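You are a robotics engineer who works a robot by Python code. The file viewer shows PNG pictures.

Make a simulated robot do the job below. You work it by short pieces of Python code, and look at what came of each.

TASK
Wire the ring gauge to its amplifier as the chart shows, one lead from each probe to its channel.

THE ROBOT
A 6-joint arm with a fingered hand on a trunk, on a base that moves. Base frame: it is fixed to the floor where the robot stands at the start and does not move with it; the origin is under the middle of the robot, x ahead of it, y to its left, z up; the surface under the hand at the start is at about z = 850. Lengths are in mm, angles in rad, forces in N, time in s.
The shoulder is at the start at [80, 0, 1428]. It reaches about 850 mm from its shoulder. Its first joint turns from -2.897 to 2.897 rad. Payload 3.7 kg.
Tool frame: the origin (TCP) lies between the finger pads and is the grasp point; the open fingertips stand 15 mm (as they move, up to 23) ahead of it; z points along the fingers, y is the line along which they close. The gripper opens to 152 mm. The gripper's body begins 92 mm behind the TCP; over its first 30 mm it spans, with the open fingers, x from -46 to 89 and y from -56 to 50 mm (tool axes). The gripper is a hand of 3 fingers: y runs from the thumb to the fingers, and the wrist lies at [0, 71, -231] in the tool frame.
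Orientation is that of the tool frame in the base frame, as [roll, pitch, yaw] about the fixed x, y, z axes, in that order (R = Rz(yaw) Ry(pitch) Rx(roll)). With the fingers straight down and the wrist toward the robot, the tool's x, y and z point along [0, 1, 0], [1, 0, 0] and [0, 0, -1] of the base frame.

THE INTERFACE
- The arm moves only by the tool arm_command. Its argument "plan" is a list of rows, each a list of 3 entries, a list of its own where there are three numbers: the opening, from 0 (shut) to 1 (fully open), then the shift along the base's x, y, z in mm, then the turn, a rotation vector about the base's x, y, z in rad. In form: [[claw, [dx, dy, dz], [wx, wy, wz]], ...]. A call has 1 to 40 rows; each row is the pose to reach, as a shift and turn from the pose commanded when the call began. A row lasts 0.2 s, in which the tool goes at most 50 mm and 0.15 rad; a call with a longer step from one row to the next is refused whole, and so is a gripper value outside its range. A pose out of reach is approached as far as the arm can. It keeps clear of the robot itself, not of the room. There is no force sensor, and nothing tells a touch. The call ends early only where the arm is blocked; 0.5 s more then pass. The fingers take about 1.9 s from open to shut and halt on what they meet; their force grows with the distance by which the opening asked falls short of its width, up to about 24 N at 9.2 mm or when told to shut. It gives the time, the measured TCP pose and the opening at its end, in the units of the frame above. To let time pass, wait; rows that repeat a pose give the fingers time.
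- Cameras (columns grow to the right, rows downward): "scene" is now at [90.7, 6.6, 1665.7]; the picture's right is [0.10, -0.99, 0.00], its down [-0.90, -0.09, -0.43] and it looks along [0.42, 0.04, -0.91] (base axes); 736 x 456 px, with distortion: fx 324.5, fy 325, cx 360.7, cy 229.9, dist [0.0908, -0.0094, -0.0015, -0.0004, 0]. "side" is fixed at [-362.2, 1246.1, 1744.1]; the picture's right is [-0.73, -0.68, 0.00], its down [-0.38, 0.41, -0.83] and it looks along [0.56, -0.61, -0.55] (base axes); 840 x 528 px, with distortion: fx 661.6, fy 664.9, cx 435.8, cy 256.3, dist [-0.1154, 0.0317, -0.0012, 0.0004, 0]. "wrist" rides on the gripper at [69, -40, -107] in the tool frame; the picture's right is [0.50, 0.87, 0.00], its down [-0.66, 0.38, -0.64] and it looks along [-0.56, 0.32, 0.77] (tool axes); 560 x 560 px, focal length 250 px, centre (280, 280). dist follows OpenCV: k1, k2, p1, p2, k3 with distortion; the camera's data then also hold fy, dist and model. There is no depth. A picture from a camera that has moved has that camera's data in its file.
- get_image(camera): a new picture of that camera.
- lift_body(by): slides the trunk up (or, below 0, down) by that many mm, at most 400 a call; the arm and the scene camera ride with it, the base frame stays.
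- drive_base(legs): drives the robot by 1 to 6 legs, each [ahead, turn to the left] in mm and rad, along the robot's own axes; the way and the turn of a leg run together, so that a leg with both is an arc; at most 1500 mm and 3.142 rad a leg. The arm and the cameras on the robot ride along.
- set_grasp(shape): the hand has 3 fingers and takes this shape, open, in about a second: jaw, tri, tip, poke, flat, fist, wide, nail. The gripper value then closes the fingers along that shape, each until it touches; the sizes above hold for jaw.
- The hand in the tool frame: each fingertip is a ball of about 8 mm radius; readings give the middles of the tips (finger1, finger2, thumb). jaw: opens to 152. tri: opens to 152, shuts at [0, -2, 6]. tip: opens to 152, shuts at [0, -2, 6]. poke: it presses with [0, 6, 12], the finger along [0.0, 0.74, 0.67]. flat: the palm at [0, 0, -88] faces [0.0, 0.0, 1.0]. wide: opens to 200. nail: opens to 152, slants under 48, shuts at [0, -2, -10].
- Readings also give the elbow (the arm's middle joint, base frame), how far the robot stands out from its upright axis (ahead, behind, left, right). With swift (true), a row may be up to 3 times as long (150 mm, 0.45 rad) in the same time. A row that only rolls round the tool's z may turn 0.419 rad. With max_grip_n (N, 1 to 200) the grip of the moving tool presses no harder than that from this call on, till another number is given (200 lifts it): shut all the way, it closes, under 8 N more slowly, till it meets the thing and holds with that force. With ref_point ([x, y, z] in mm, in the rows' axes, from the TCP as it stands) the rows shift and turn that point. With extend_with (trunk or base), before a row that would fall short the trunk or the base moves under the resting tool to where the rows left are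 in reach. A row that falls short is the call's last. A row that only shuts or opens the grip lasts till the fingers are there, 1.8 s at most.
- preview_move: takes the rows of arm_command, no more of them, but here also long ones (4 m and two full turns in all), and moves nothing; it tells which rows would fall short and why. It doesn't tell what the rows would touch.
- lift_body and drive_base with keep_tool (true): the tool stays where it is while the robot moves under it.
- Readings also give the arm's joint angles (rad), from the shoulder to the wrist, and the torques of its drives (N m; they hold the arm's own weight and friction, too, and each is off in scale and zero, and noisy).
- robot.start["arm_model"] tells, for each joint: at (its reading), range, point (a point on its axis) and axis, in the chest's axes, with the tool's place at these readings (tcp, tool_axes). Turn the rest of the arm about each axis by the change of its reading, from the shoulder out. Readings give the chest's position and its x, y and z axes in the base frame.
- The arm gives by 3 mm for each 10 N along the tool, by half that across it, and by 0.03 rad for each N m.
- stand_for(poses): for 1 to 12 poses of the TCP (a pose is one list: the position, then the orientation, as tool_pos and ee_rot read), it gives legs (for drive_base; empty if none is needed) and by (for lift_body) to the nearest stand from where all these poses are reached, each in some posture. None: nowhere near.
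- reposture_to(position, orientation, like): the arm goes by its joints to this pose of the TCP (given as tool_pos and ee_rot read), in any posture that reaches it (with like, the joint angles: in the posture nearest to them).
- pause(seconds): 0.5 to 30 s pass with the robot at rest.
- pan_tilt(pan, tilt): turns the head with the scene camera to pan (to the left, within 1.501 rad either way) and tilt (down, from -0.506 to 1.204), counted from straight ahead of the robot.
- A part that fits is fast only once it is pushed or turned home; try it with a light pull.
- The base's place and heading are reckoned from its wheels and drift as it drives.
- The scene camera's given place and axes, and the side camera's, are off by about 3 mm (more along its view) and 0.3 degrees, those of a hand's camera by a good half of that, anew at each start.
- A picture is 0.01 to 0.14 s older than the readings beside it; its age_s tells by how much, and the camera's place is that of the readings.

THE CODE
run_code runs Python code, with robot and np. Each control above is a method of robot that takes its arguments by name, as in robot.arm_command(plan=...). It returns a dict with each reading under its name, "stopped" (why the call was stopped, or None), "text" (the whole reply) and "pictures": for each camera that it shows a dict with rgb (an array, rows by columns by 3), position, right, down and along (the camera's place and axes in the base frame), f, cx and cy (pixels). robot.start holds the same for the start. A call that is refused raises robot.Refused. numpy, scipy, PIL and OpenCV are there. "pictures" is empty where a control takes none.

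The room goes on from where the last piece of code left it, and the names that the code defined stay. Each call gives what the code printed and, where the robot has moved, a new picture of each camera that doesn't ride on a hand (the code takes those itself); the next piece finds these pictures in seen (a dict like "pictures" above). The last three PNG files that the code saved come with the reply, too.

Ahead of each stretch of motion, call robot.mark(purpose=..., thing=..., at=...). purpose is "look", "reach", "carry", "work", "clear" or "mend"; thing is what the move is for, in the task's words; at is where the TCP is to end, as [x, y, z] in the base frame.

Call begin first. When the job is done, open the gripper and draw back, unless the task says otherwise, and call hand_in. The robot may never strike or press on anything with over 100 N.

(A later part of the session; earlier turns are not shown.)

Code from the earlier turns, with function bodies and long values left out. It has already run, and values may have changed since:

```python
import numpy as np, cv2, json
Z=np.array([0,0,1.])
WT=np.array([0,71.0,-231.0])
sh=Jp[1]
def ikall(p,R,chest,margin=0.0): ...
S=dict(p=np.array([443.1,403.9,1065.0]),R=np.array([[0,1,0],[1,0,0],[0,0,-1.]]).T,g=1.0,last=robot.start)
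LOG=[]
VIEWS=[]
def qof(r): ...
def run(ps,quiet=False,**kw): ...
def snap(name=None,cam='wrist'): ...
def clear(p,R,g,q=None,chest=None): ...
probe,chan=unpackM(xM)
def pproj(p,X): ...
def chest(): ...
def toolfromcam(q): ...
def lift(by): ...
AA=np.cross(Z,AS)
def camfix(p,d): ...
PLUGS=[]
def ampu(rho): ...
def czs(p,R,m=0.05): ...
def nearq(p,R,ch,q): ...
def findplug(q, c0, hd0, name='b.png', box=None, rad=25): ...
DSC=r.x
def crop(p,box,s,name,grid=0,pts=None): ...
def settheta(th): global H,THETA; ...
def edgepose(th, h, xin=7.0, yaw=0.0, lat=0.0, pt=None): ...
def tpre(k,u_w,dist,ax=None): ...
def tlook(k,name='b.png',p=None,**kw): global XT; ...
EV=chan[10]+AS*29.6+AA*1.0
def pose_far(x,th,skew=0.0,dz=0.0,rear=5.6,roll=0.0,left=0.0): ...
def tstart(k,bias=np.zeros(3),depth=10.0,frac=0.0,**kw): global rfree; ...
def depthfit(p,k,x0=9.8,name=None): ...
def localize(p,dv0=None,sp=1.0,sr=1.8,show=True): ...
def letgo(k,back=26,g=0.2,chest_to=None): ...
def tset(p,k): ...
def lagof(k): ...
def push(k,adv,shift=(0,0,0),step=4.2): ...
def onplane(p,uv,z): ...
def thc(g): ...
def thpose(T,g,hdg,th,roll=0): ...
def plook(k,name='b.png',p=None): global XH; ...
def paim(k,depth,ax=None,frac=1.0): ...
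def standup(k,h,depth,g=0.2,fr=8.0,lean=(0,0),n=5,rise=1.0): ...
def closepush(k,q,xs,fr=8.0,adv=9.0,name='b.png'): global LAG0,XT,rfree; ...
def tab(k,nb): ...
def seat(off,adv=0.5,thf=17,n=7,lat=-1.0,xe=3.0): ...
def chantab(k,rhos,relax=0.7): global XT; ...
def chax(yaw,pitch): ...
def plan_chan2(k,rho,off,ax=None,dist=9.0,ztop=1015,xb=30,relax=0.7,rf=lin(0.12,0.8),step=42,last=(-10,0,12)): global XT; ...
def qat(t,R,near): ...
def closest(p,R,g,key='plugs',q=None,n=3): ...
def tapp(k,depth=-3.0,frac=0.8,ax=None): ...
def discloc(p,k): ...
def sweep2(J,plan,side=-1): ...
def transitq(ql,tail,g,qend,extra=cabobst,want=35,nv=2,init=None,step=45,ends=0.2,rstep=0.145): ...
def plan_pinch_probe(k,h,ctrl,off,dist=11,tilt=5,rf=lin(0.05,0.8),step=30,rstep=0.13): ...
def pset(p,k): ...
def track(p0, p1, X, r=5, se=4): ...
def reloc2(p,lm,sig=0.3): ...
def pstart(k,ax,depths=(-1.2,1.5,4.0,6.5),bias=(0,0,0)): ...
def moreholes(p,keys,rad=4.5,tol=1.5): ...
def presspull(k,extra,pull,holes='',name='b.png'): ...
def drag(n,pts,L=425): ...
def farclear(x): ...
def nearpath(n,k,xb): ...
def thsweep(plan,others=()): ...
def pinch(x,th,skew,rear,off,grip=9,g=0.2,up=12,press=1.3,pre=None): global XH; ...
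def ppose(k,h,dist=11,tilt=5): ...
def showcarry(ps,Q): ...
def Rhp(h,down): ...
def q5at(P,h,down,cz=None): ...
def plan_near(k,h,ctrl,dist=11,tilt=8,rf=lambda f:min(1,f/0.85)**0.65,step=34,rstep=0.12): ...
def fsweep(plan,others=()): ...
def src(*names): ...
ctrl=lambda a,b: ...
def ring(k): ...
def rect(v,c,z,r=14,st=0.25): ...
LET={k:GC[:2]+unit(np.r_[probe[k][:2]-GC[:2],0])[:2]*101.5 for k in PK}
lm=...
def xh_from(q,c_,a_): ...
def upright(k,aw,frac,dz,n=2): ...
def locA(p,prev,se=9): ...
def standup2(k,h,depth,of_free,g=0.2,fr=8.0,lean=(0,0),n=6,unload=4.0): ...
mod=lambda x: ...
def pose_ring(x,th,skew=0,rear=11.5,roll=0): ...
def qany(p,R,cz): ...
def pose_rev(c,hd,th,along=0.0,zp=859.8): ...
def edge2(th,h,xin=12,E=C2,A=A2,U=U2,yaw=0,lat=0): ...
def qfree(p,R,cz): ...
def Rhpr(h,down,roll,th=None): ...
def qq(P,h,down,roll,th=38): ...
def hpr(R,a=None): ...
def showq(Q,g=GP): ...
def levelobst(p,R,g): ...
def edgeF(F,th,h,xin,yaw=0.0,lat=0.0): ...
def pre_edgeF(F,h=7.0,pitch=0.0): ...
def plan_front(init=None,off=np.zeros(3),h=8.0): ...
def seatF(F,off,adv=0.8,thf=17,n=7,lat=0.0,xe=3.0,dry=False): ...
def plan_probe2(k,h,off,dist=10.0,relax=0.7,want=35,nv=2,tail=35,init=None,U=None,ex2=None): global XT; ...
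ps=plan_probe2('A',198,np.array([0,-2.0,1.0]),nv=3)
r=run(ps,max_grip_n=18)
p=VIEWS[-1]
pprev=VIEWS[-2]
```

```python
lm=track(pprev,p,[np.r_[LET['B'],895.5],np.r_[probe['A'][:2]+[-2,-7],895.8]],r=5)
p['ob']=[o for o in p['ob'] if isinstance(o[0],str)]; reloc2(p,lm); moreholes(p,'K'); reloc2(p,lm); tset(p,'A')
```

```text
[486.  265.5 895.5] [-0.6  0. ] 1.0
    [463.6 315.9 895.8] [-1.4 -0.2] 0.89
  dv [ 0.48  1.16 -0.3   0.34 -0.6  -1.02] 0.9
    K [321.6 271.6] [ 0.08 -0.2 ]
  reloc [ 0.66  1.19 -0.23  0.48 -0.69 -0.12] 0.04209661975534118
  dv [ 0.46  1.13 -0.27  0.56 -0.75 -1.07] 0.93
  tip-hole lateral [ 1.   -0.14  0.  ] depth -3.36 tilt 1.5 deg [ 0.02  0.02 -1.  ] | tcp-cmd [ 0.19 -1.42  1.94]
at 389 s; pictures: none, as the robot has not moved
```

```python
LAG0=lagof('A'); d,aw=tstart('A',depth=9,bias=np.array([0.15,0,0]),multi=True); print('lag %.1f'%(lagof('A')-LAG0))
```

```text
t 390.5 tcp [462.6 323.9 920.4] err [ 0.39 -0.27  3.85] rot mrad [ 2.   -8.87 -1.06] gap 14.0 q [-0.89  0.5   1.24 -0.8  -1.59 -1.53] chest 1415.4 stopped None
  force [-0.23  1.94 -7.36]
  loc ['G', 'K', 4, 5] dv [-0.43  0.3   0.33  0.91 -0.25 -0.98] maxres 0.18
  tripod centre [-1.25 -1.93] (tips [-1.25 -2.23] ) from rear 8.0 tilt to f1 11.2 side 0.2 tip [ 3.4   0.67 31.8 ] [40, 24, 20] mad 0.19 score 70 rim res 0.02
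  tip-hole lateral [0.25 0.52 0.  ] depth 5.87 tilt 0.6 deg [ 0.01  0.01 -1.  ] | tcp-cmd [ 0.22 -0.96  5.16]
lag 2.2
at 391 s; pictures: scene, side, b.png
```

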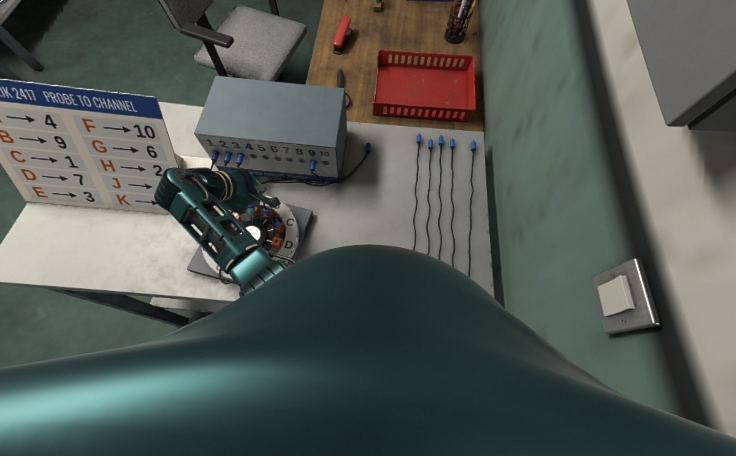

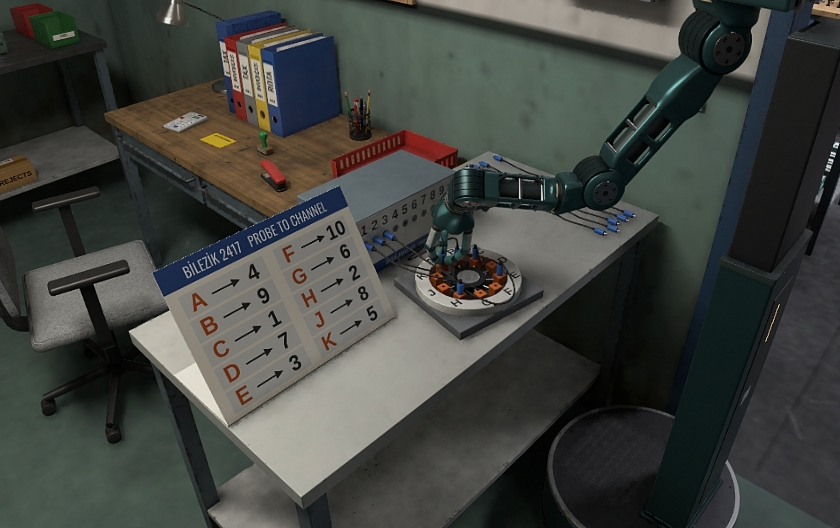

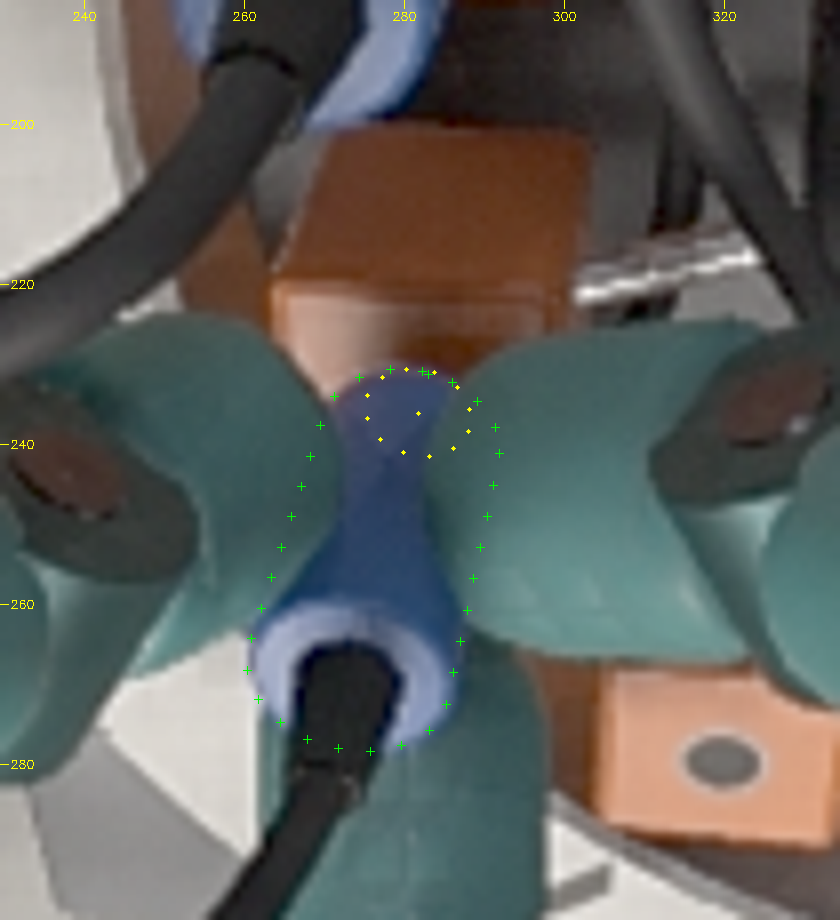

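```python
d,aw=push('A',6.5,shift=(0,-0.5,0))
```

```text
t 391.3 tcp [462.6 323.7 916. ] err [0.39 0.03 5.95] rot mrad [  0.7  -10.35  -1.42] gap 14.3 q [-0.89  0.49  1.23 -0.81 -1.58 -1.52] chest 1415.3 stopped None
  force [-1.66  2.03 -8.45] lag 6.0
  loc ['G', 'K', 4, 5] dv [-0.43  0.88  0.73  1.46 -0.34 -1.91] maxres 0.35
  tripod centre [-1.36 -1.91] (tips [-1.25 -2.23] ) from rear 8.3 tilt to f1 10.1 side 0.8 tip [ 2.95  0.13 31.61] [45, 34, 18] mad 0.19 score 82 rim res -0.03
  tip-hole lateral [0.78 0.57 0.  ] depth 10.49 tilt 1.8 deg [ 0.03  0.   -1.  ] | tcp-cmd [ 0.07 -0.34  6.72]
  socket A depth 9.84 tilt [1.36 0.23] off [0.01 0.06] [41, 38, 18] mad 0.18
at 391 s; pictures: scene, side, b.png
```

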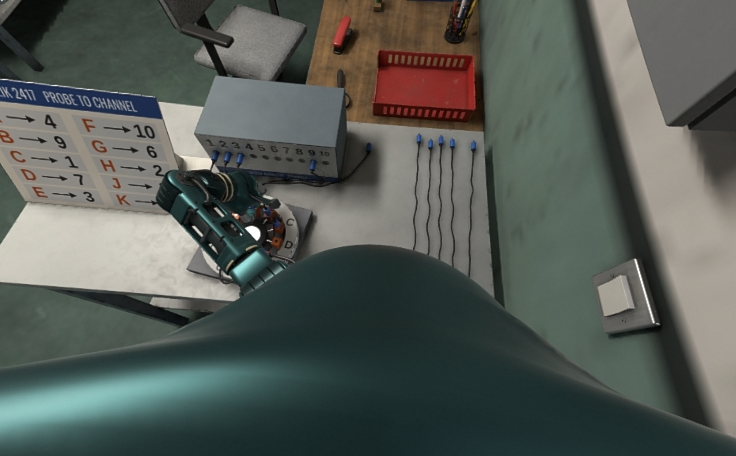

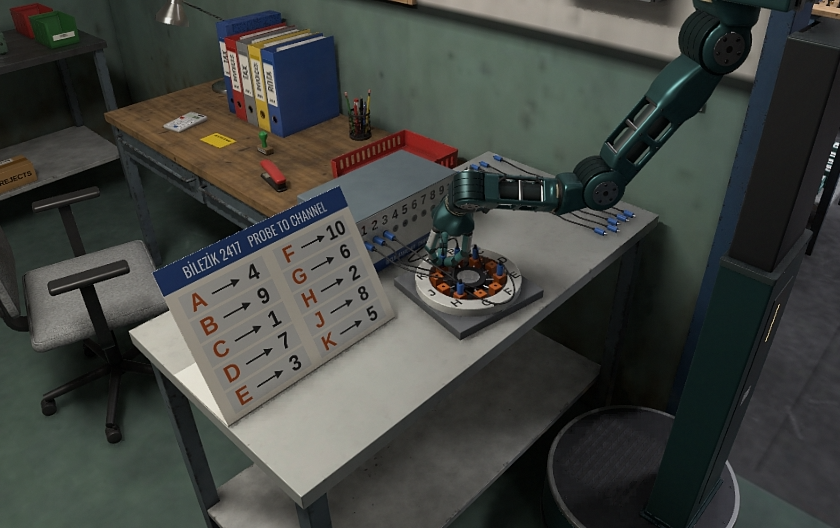

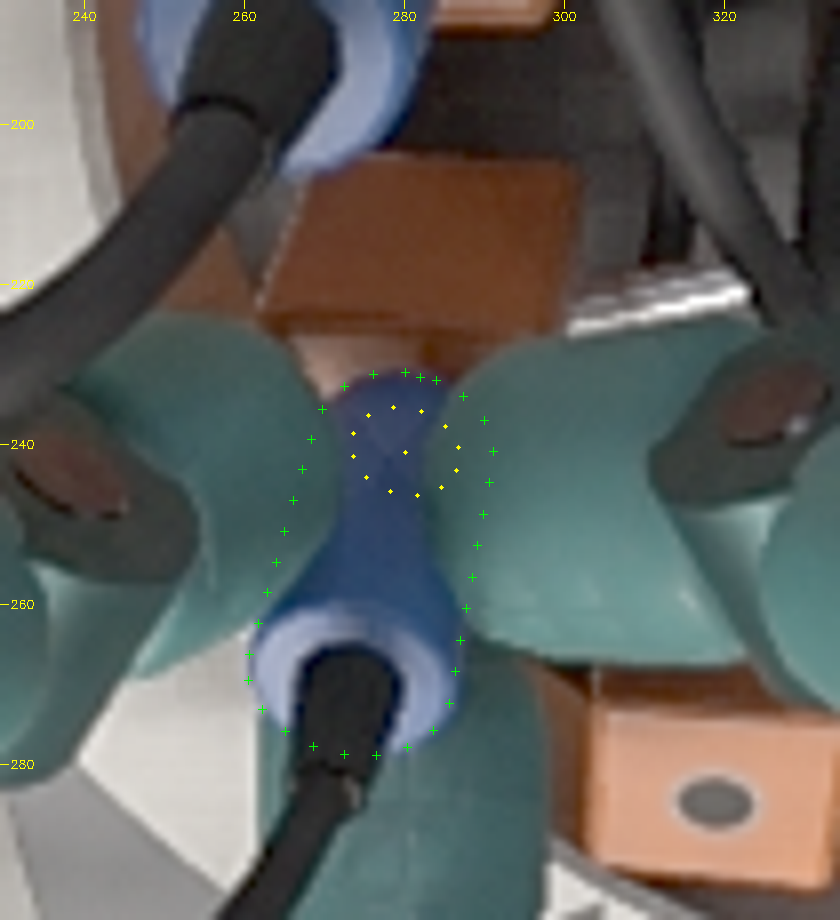

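```python
presspull('A',2.2,2.0)
sc=camfix(snap(cam='scene'),DSC); crop(sc,(300,120,460,220),7,'a.png',20); None
```

```text
t 392.6 tcp [462.9 322.4 917. ] err [ 0.69 -1.27  0.69] rot mrad [ 0.19 -3.35 -2.53] gap 14.4 q [-0.89  0.49  1.23 -0.8  -1.58 -1.53] chest 1414.4 stopped None
  force [-2.49  0.18  1.48] lag -1.0
  loc ['G', 'K', 4, 5] dv [ 0.56 -0.98  1.22  0.07 -1.35 -2.2 ] maxres 0.20
  socket A depth 9.92 tilt [0.67 0.49] off [0.04 0.02] [40, 40, 19] mad 0.20
at 393 s; pictures: scene, side, b.png, a.png
```

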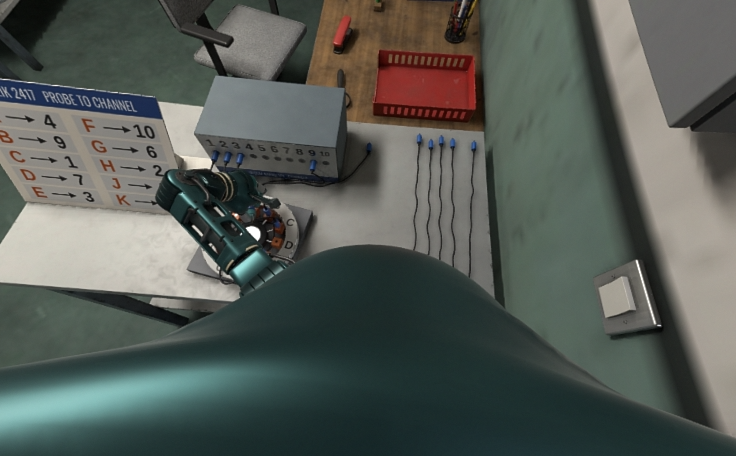

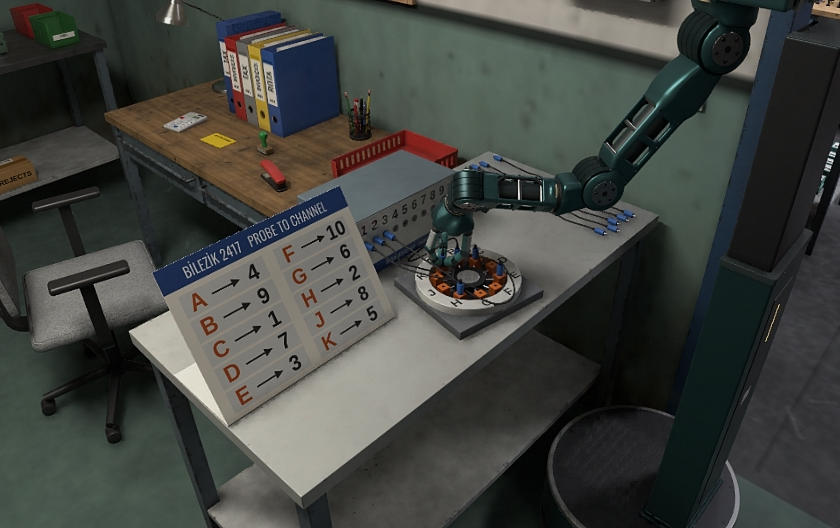

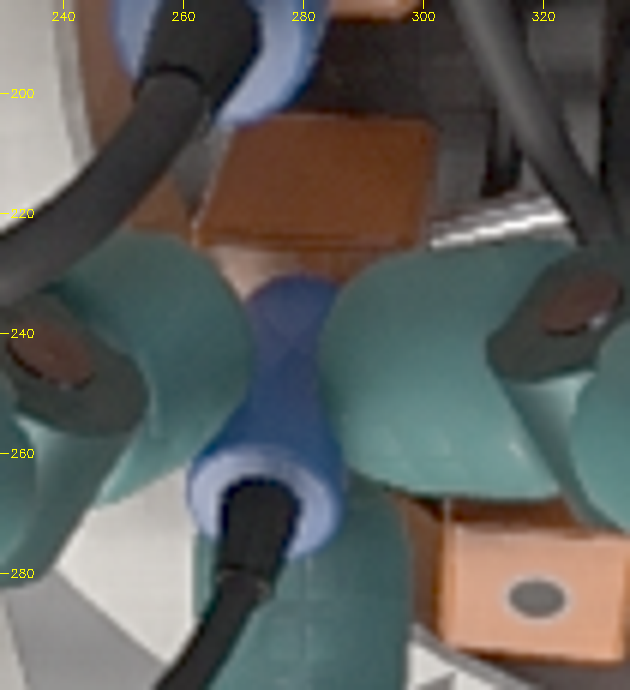

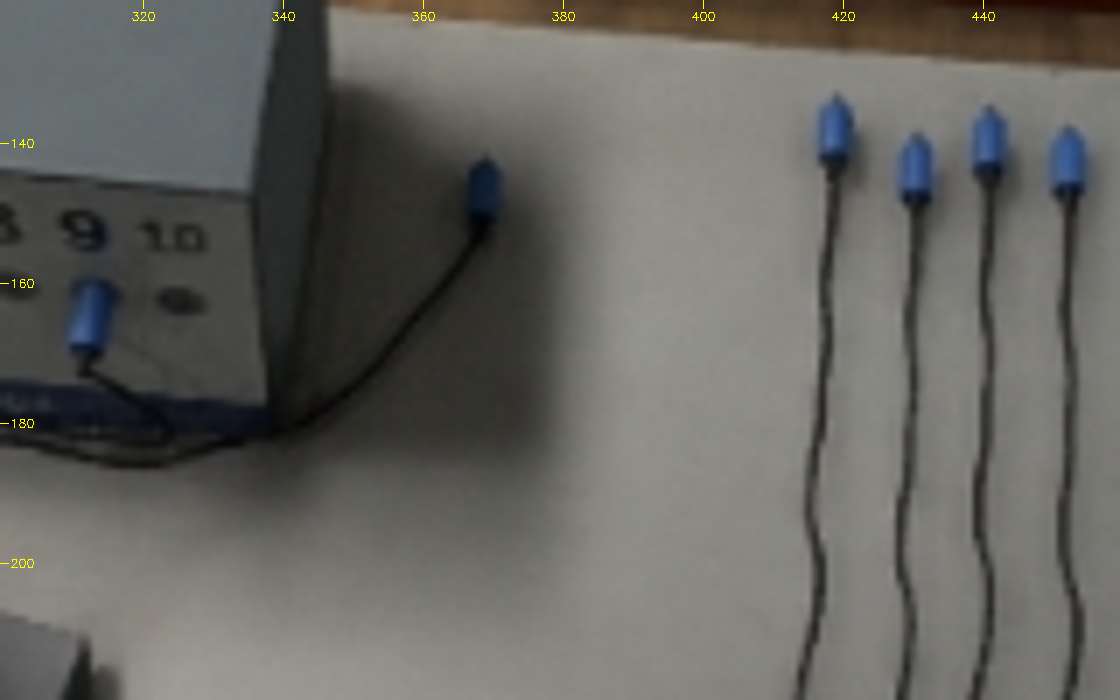

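```python
r=run(letgo('A',back=42,g=0.2),max_grip_n=6); PLUGS.append('A')
p=snap('c.png'); q=localize(p); 
try: depthfit(p,'A',x0=9.5)
except Exception as e: print(e)
sc=camfix(snap(cam='scene'),DSC); crop(sc,(300,120,460,220),7,'a.png',20)
def bluespots(sc,box,z=858):
    im=sc['rgb'].astype(float); B=((im[:,:,2]>1.5*im[:,:,0]+4)&(im[:,:,2]>1.2*im[:,:,1])).astype(np.uint8); M=np.zeros_like(B); M[box[1]:box[3],box[0]:box[2]]=1
    n,L,st,ce=cv2.connectedComponentsWithStats(B*M); out=[]
    for i in range(1,n):
        if st[i,4]>12:
            vv,uu=np.nonzero(L==i); P=np.array([onplane(sc,np.array([u,v],float),z)[:2] for u,v in zip(uu,vv)]); c=P.mean(0); w,V=np.linalg.eigh(np.cov((P-c).T)); hd=np.degrees(np.arctan2(V[1,1],V[0,1])); hd=(hd+90)%180-90
            out.append((c,hd)); print('  ',ce[i].round(1),c.round(1),'hd %.0f'%hd,st[i,4])
    return out
bs=bluespots(sc,(345,125,490,250))
```

```text
t 394.2 tcp [456.6 322.5 957.9] err [0.31 1.01 0.77] rot mrad [ 0.19 -3.35 -2.53] gap 31.5 q [-0.9   0.49  1.4  -0.81 -1.7  -1.64] chest 1414.6 stopped None
  loc ['F', 'G', 5, 6] dv [ 0.22 -0.6   0.28  0.38  0.45 -2.11] maxres 0.14
  socket A depth 9.69 tilt [0.2  0.69] off [0.12 0.01] [71, 15, 13] mad 0.19
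   [418.9 138.5] [ 778.6 -108.1] hd 1 34
   [440.9 140.3] [ 778.  -174.8] hd -3 36
   [452.1 143. ] [ 770.9 -208.3] hd -3 37
   [430.5 143.9] [ 761.7 -143.7] hd 1 31
   [473.3 145.5] [ 767.  -270.8] hd -4 35
   [367.6 147.4] [729.5  45. ] hd 3 29
at 394 s; pictures: scene, side, c.png, a.png
```

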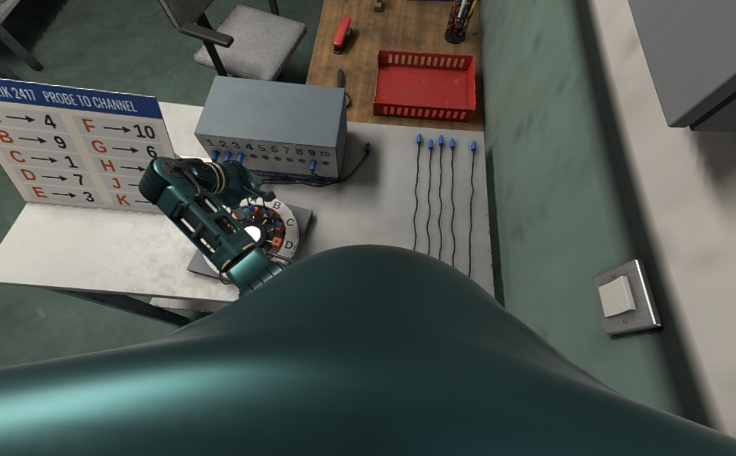

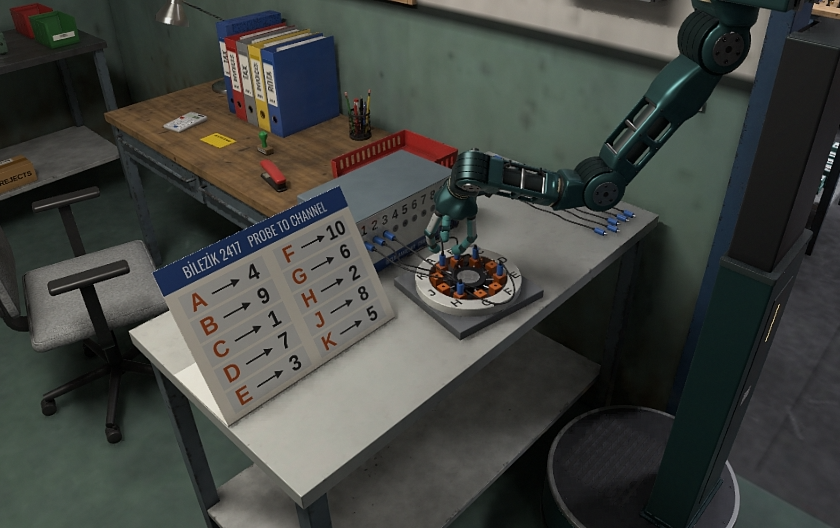

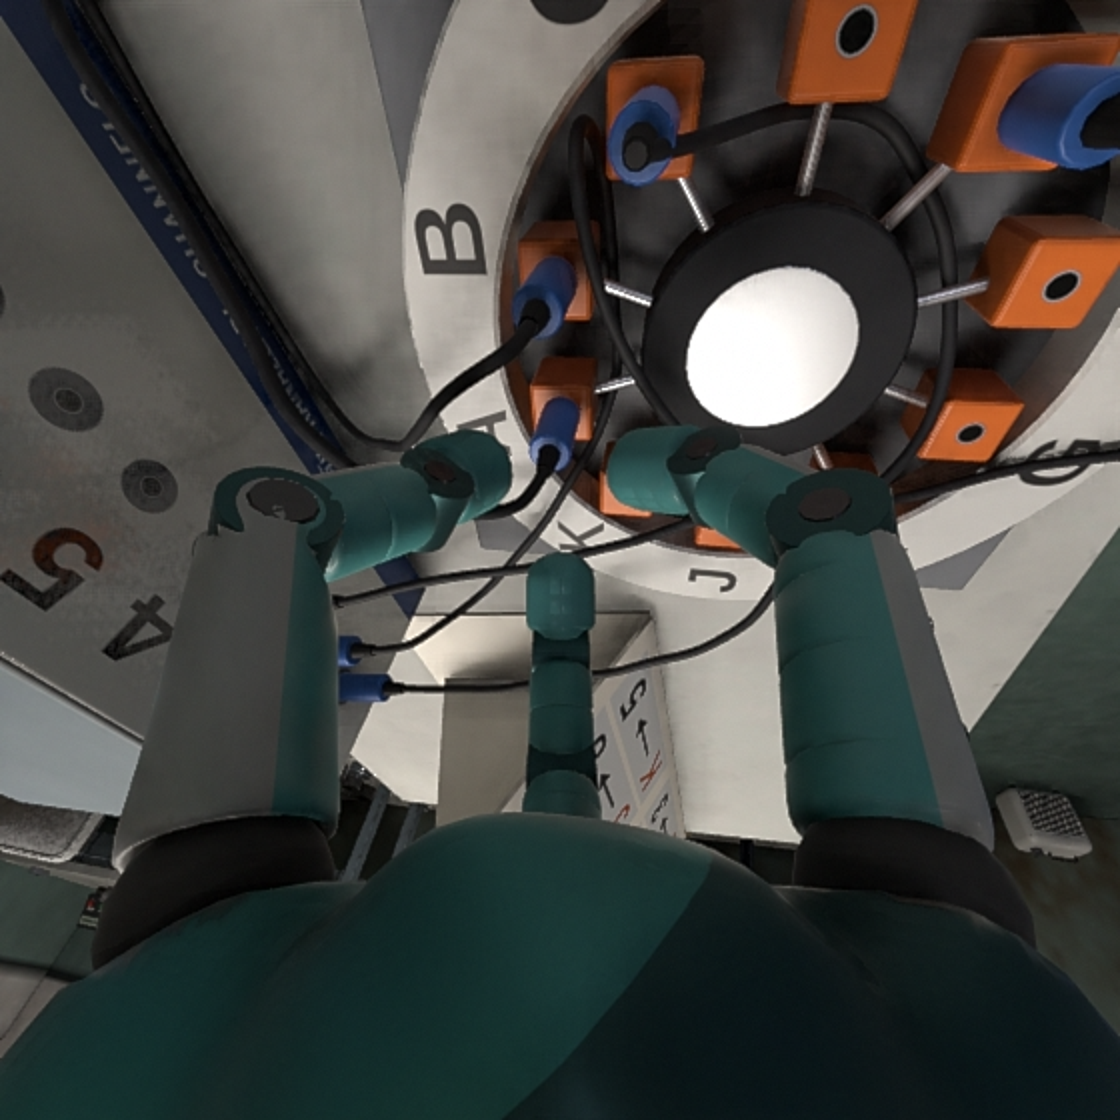

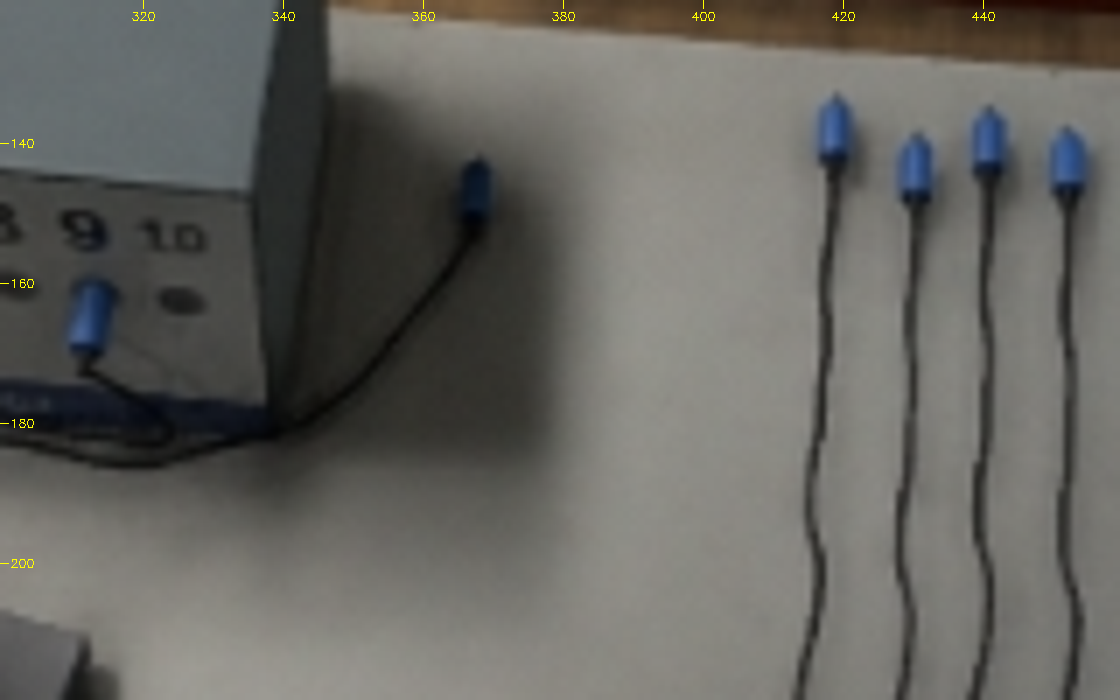

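```python
xf=np.array([732.5,45.5,np.radians(2)])
for th in (35,38):
  for roll in (0,8):
    s_=''
    for sk in (0,8,14,20,26):
        pg,Rg=pose_far(xf,th,sk,0,9.7,roll); sol=ikall(pg,Rg,chest()); c_=clear(pg,Rg,0.2,sol[0] if sol else None,chest())
        s_+=' | sk%d amp %d tab %d %s'%(sk,c_['amp'],c_['table'],np.round(sol[0][2:],1) if sol else None)
    print(th,roll,s_)
pe,Re=edgepose(38,16,11); print(np.round(ikall(pe,Re,chest()),2),qof(S['last']))
for i,r_ in enumerate(LOG[154:166]): print(i+154,r_['tool_pos'],qof(r_))
```

```text
35 0  | sk0 amp -18 tab -3 None | sk8 amp -7 tab -3 None | sk14 amp 0 tab -3 None | sk20 amp 10 tab -3 None | sk26 amp 19 tab -3 None
35 8  | sk0 amp -1 tab -4 None | sk8 amp 8 tab -4 None | sk14 amp 16 tab -4 None | sk20 amp 25 tab -4 None | sk26 amp 34 tab -4 None
38 0  | sk0 amp -18 tab -3 None | sk8 amp -8 tab -3 None | sk14 amp 0 tab -3 None | sk20 amp 7 tab -3 None | sk26 amp 17 tab -3 None
38 8  | sk0 amp -1 tab -4 None | sk8 amp 7 tab -4 None | sk14 amp 15 tab -4 None | sk20 amp 23 tab -4 None | sk26 amp 31 tab -4 None
[[ 0.18  0.24  1.52  1.4  -1.35  0.79]] [-0.9   0.49  1.4  -0.81 -1.7  -1.64]
154 [348.8, 264.2, 943.8] [-0.64  0.16  2.    0.5  -1.65  2.47]
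155 [787.0, -38.2, 994.8] [ 0.14  0.88  0.7   0.65 -1.19  0.62]
156 [786.7, -37.0, 888.0] [ 0.14  0.88  0.7   0.65 -1.19  0.63]
157 [788.8, -33.8, 878.7] [ 0.14  0.91  0.6   0.67 -1.13  0.58]
158 [790.4, -35.8, 981.1] [ 0.14  0.92  0.59  0.67 -1.12  0.58]
159 [608.8, 90.7, 1028.0] [ 0.19  0.25  1.64  1.37 -1.39  0.95]
160 [612.3, 101.7, 1025.7] [ 0.16  0.27  1.62  1.34 -1.37  1.  ]
161 [609.3, 109.4, 1015.9] [ 0.    0.06  1.66  1.45 -0.87  0.55]
162 [549.7, 429.7, 985.8] [-0.9   0.36  1.1   0.33  0.09  1.51]
163 [563.5, 429.3, 945.7] [-0.88  0.46  0.83  0.16  0.22  1.67]
164 [568.1, 433.4, 946.4] [-0.89  0.5   0.74  0.22  0.28  1.61]
165 [575.4, 431.8, 948.2] [-0.87  0.52  0.69  0.15  0.29  1.67]
at 394 s; pictures: none, as the robot has not moved
```

```python
print([r_['chest position'][2] for r_ in LOG[154:168]],chest(),sh)
for sk,roll in ((0,0),(14,4),(20,4)):
    pg,Rg=pose_far(xf,36,sk,0,9.7,roll); print(sk,roll,czs(pg,Rg,0.03),(pg+Rg@WT).round())
print('edge',czs(pe,Re,0.03),czs(*edgepose(17,-1.8,11),0.03))
XT=np.array([-0.6,-1.5,8,0.16,0.09])
for k,rhos in ((4,(-40,-30,-20,-10)),):
    for rho in rhos:
        pe_,Re_=tpre(k,ampu(rho),-9.8); print(k,rho,czs(pe_,Re_,0.03),{a:round(b) for a,b in clear(pe_,Re_,0.07).items() if b<40})
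```

```text
[1388.7, 1388.7, 1282.1, 1282.2, 1384.3, 1384.4, 1385.8, 1385.8, 1385.8, 1385.8, 1385.8, 1386.2, 1386.2, 1384.5] [   0.     0.  1414.6] [80.  -0.2  0.1]
0 0 (1000, 1390) [ 567.  -22. 1035.]
14 4 (1000, 1350) [ 591.  -71. 1031.]
20 4 (1040, 1320) [ 604.  -84. 1031.]
edge (1000, 1470) (1000, 1470)
4 -40 (1010, 1460) {'amp': 4, 'gauge': 9, 'plugs': 6}
4 -30 (1000, 1470) {'amp': 4, 'gauge': 13, 'plugs': 6}
4 -20 (1000, 1470) {'amp': 4, 'gauge': 19, 'plugs': 6}
4 -10 (1000, 1470) {'amp': 4, 'gauge': 25, 'plugs': 3}
at 394 s; pictures: none, as the robot has not moved
```

```python
S['p']=S['p']+np.array([0.3,0.3,0.8])
settheta(36); pg,Rg=pose_far(xf,36,17,0,11); print(czs(pg,Rg,0.03),clear(pg,Rg,0.2))
DZ=92; ph=pg+Z*(18+DZ); qe=ikall(ph,Rg,chest()); print(np.round(qe,2))
q_up=nearq(S['p']+[-4,0,40],S['R'],chest(),qof(S['last']))
ps,Q=transitq([q_up],[(ph,Rg)],0.2,qe[0],nv=2,want=35)
```

```text
(1030, 1340) {'table': np.float64(-3.710206931156108), 'amp': np.float64(4.790818220624132), 'gauge': np.float64(181.7359451396327), 'chart': np.float64(378.1181671049402), 'wall': np.float64(235.7384126629862), 'basket': np.float64(104.18752418434187), 'plugs': np.float64(62.67128083475144)}
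[[ 0.13  0.75  0.78  0.77 -1.4   0.21]]
rows 25 min clearance {'amp': (34, 24), 'gauge': (66, 0), 'plugs': (42, 0), 'cab': (2, 0)}
  path (453, 321, 981) (471, 310, 1022) (506, 287, 1038) (541, 256, 1053) (575, 217, 1066) (605, 175, 1075) (634, 131, 1077) (658, 102, 1072) (682, 81, 1057) (703, 67, 1037) (718, 57, 1016) (728, 50, 995) (731, 45, 980)
  q range [-0.9   0.51  0.78 -0.82 -1.95 -1.71] [ 0.13  0.75  1.76  0.77 -1.4   0.21]
   every row is in reach
at 394 s; pictures: scene, side
```

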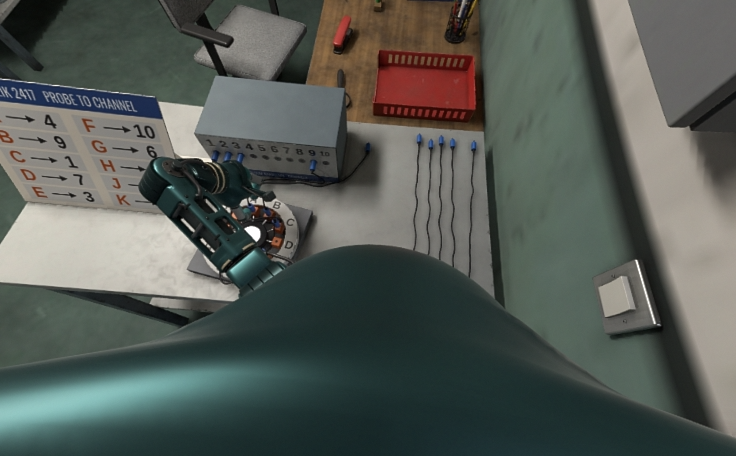

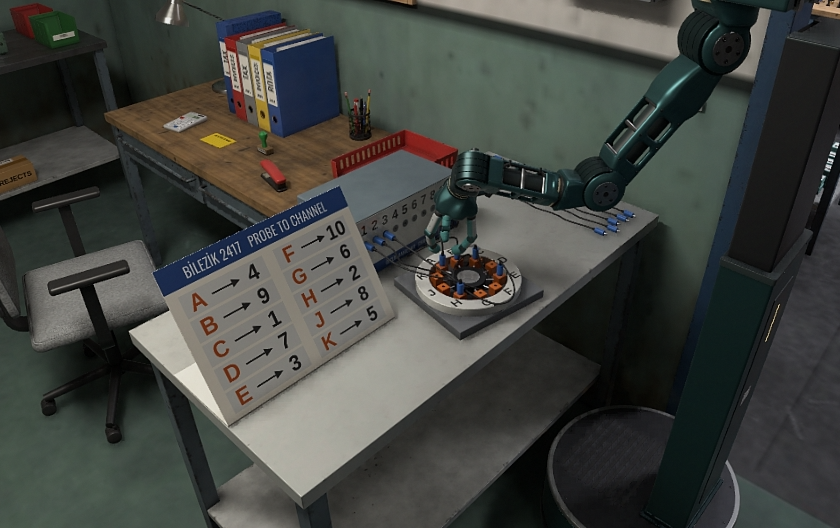

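```python
robot.mark(purpose='reach',thing='other plug of lead A-4',at=pg.tolist())
r=run(ps); p=snap('c.png'); q=localize(p); tp,tR=toolfromcam(q); off=tp-S['p']; print('off',off)
x=findplug(q,xf[:2],xf[2],rad=12)
C=np.r_[EV[:2],1009.6]; crop(q,(0,0,560,560),2,'a.png',40,pproj(q,[C+AA*t for t in np.arange(20,180,8)]+[C+AA*t-Z*159 for t in np.arange(0,180,8)])); None
```

```text
t 399.9 tcp [730.6  43.6 979.6] err [-1.21 -2.33 -0.82] rot mrad [ 1.81  6.42 -2.64] gap 31.5 q [ 0.13  0.75  0.78  0.78 -1.41  0.22] chest 1414.6 stopped None
  loc: none
off [-1.89 -2.77 -0.3 ]
  plug [714.9  43.3] hd -32.4 (0, 0) nan | free fit [714.9  43.3 857. ] [-32.38   0.  ] sd z 5.0
at 400 s; pictures: scene, side, c.png, b.png, a.png
```

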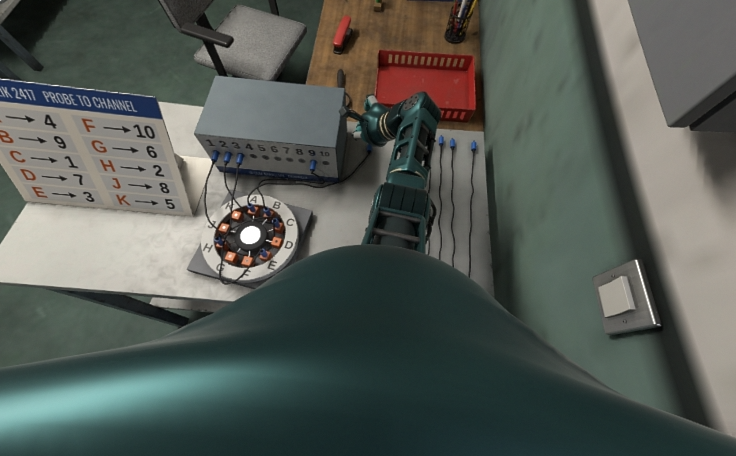

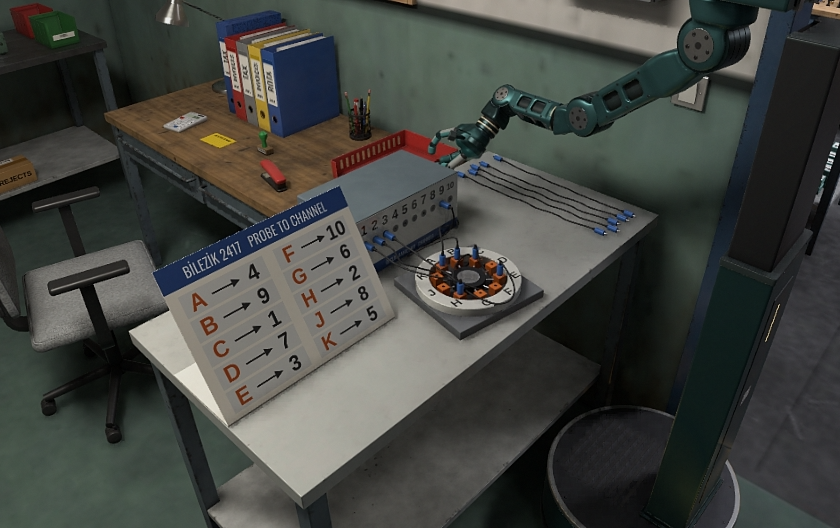

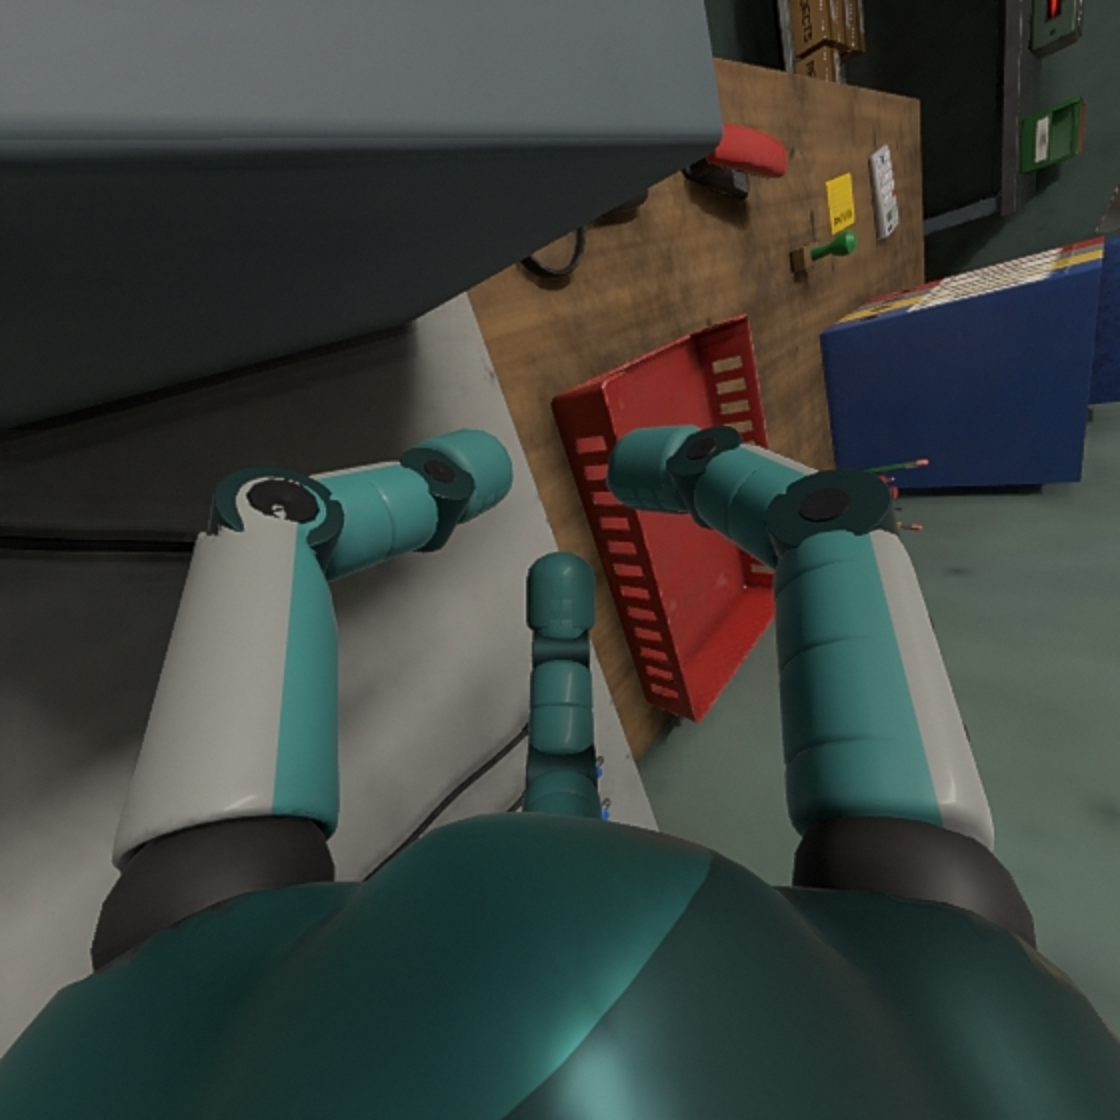

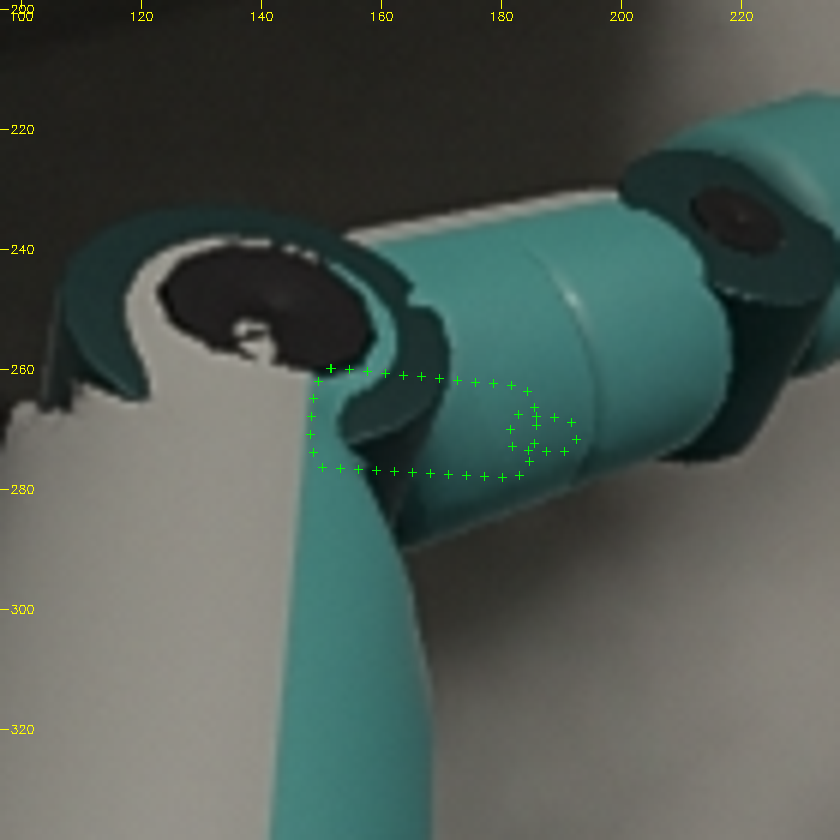

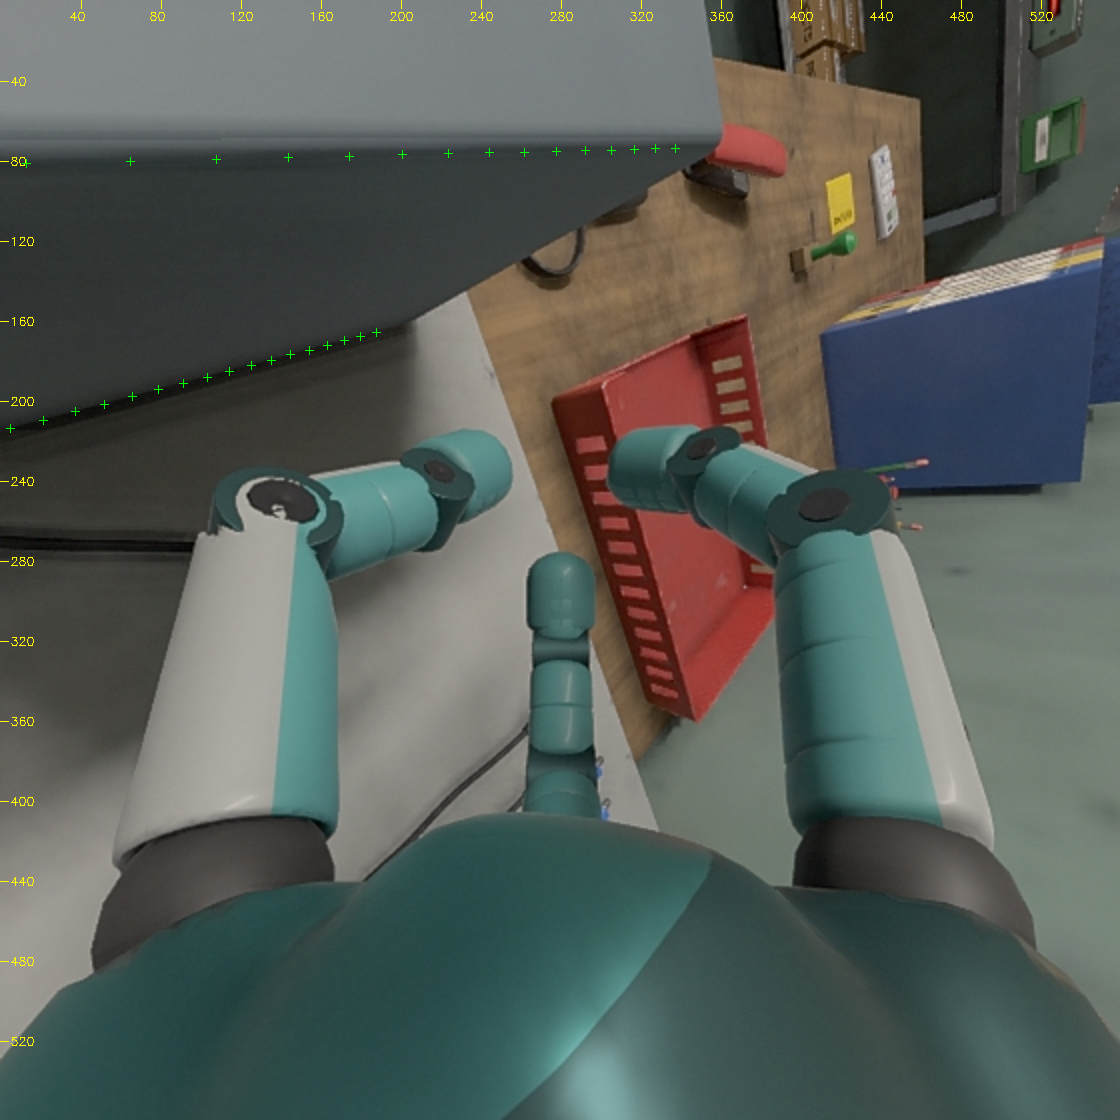

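```python
r=lift(-92); p=snap('c.png'); q=localize(p); tp,tR=toolfromcam(q); off=tp-S['p']; print('off',off)
x=findplug(q,xf[:2],xf[2],rad=12)
```

```text
lift 401.5 [730.1, 42.6, 888.6] err [-1.71 -3.33  0.18] [-0.2, -1.0, 1321.9] None
  loc: none
off [-1.65 -3.4   0.39]
  plug [733.32  40.47] hd 1.6 (63, 24) 0.214 | free fit [733.28  40.55 857.18] [ 0.81 -2.04] sd z 1.0
at 402 s; pictures: scene, side, c.png, b.png
```

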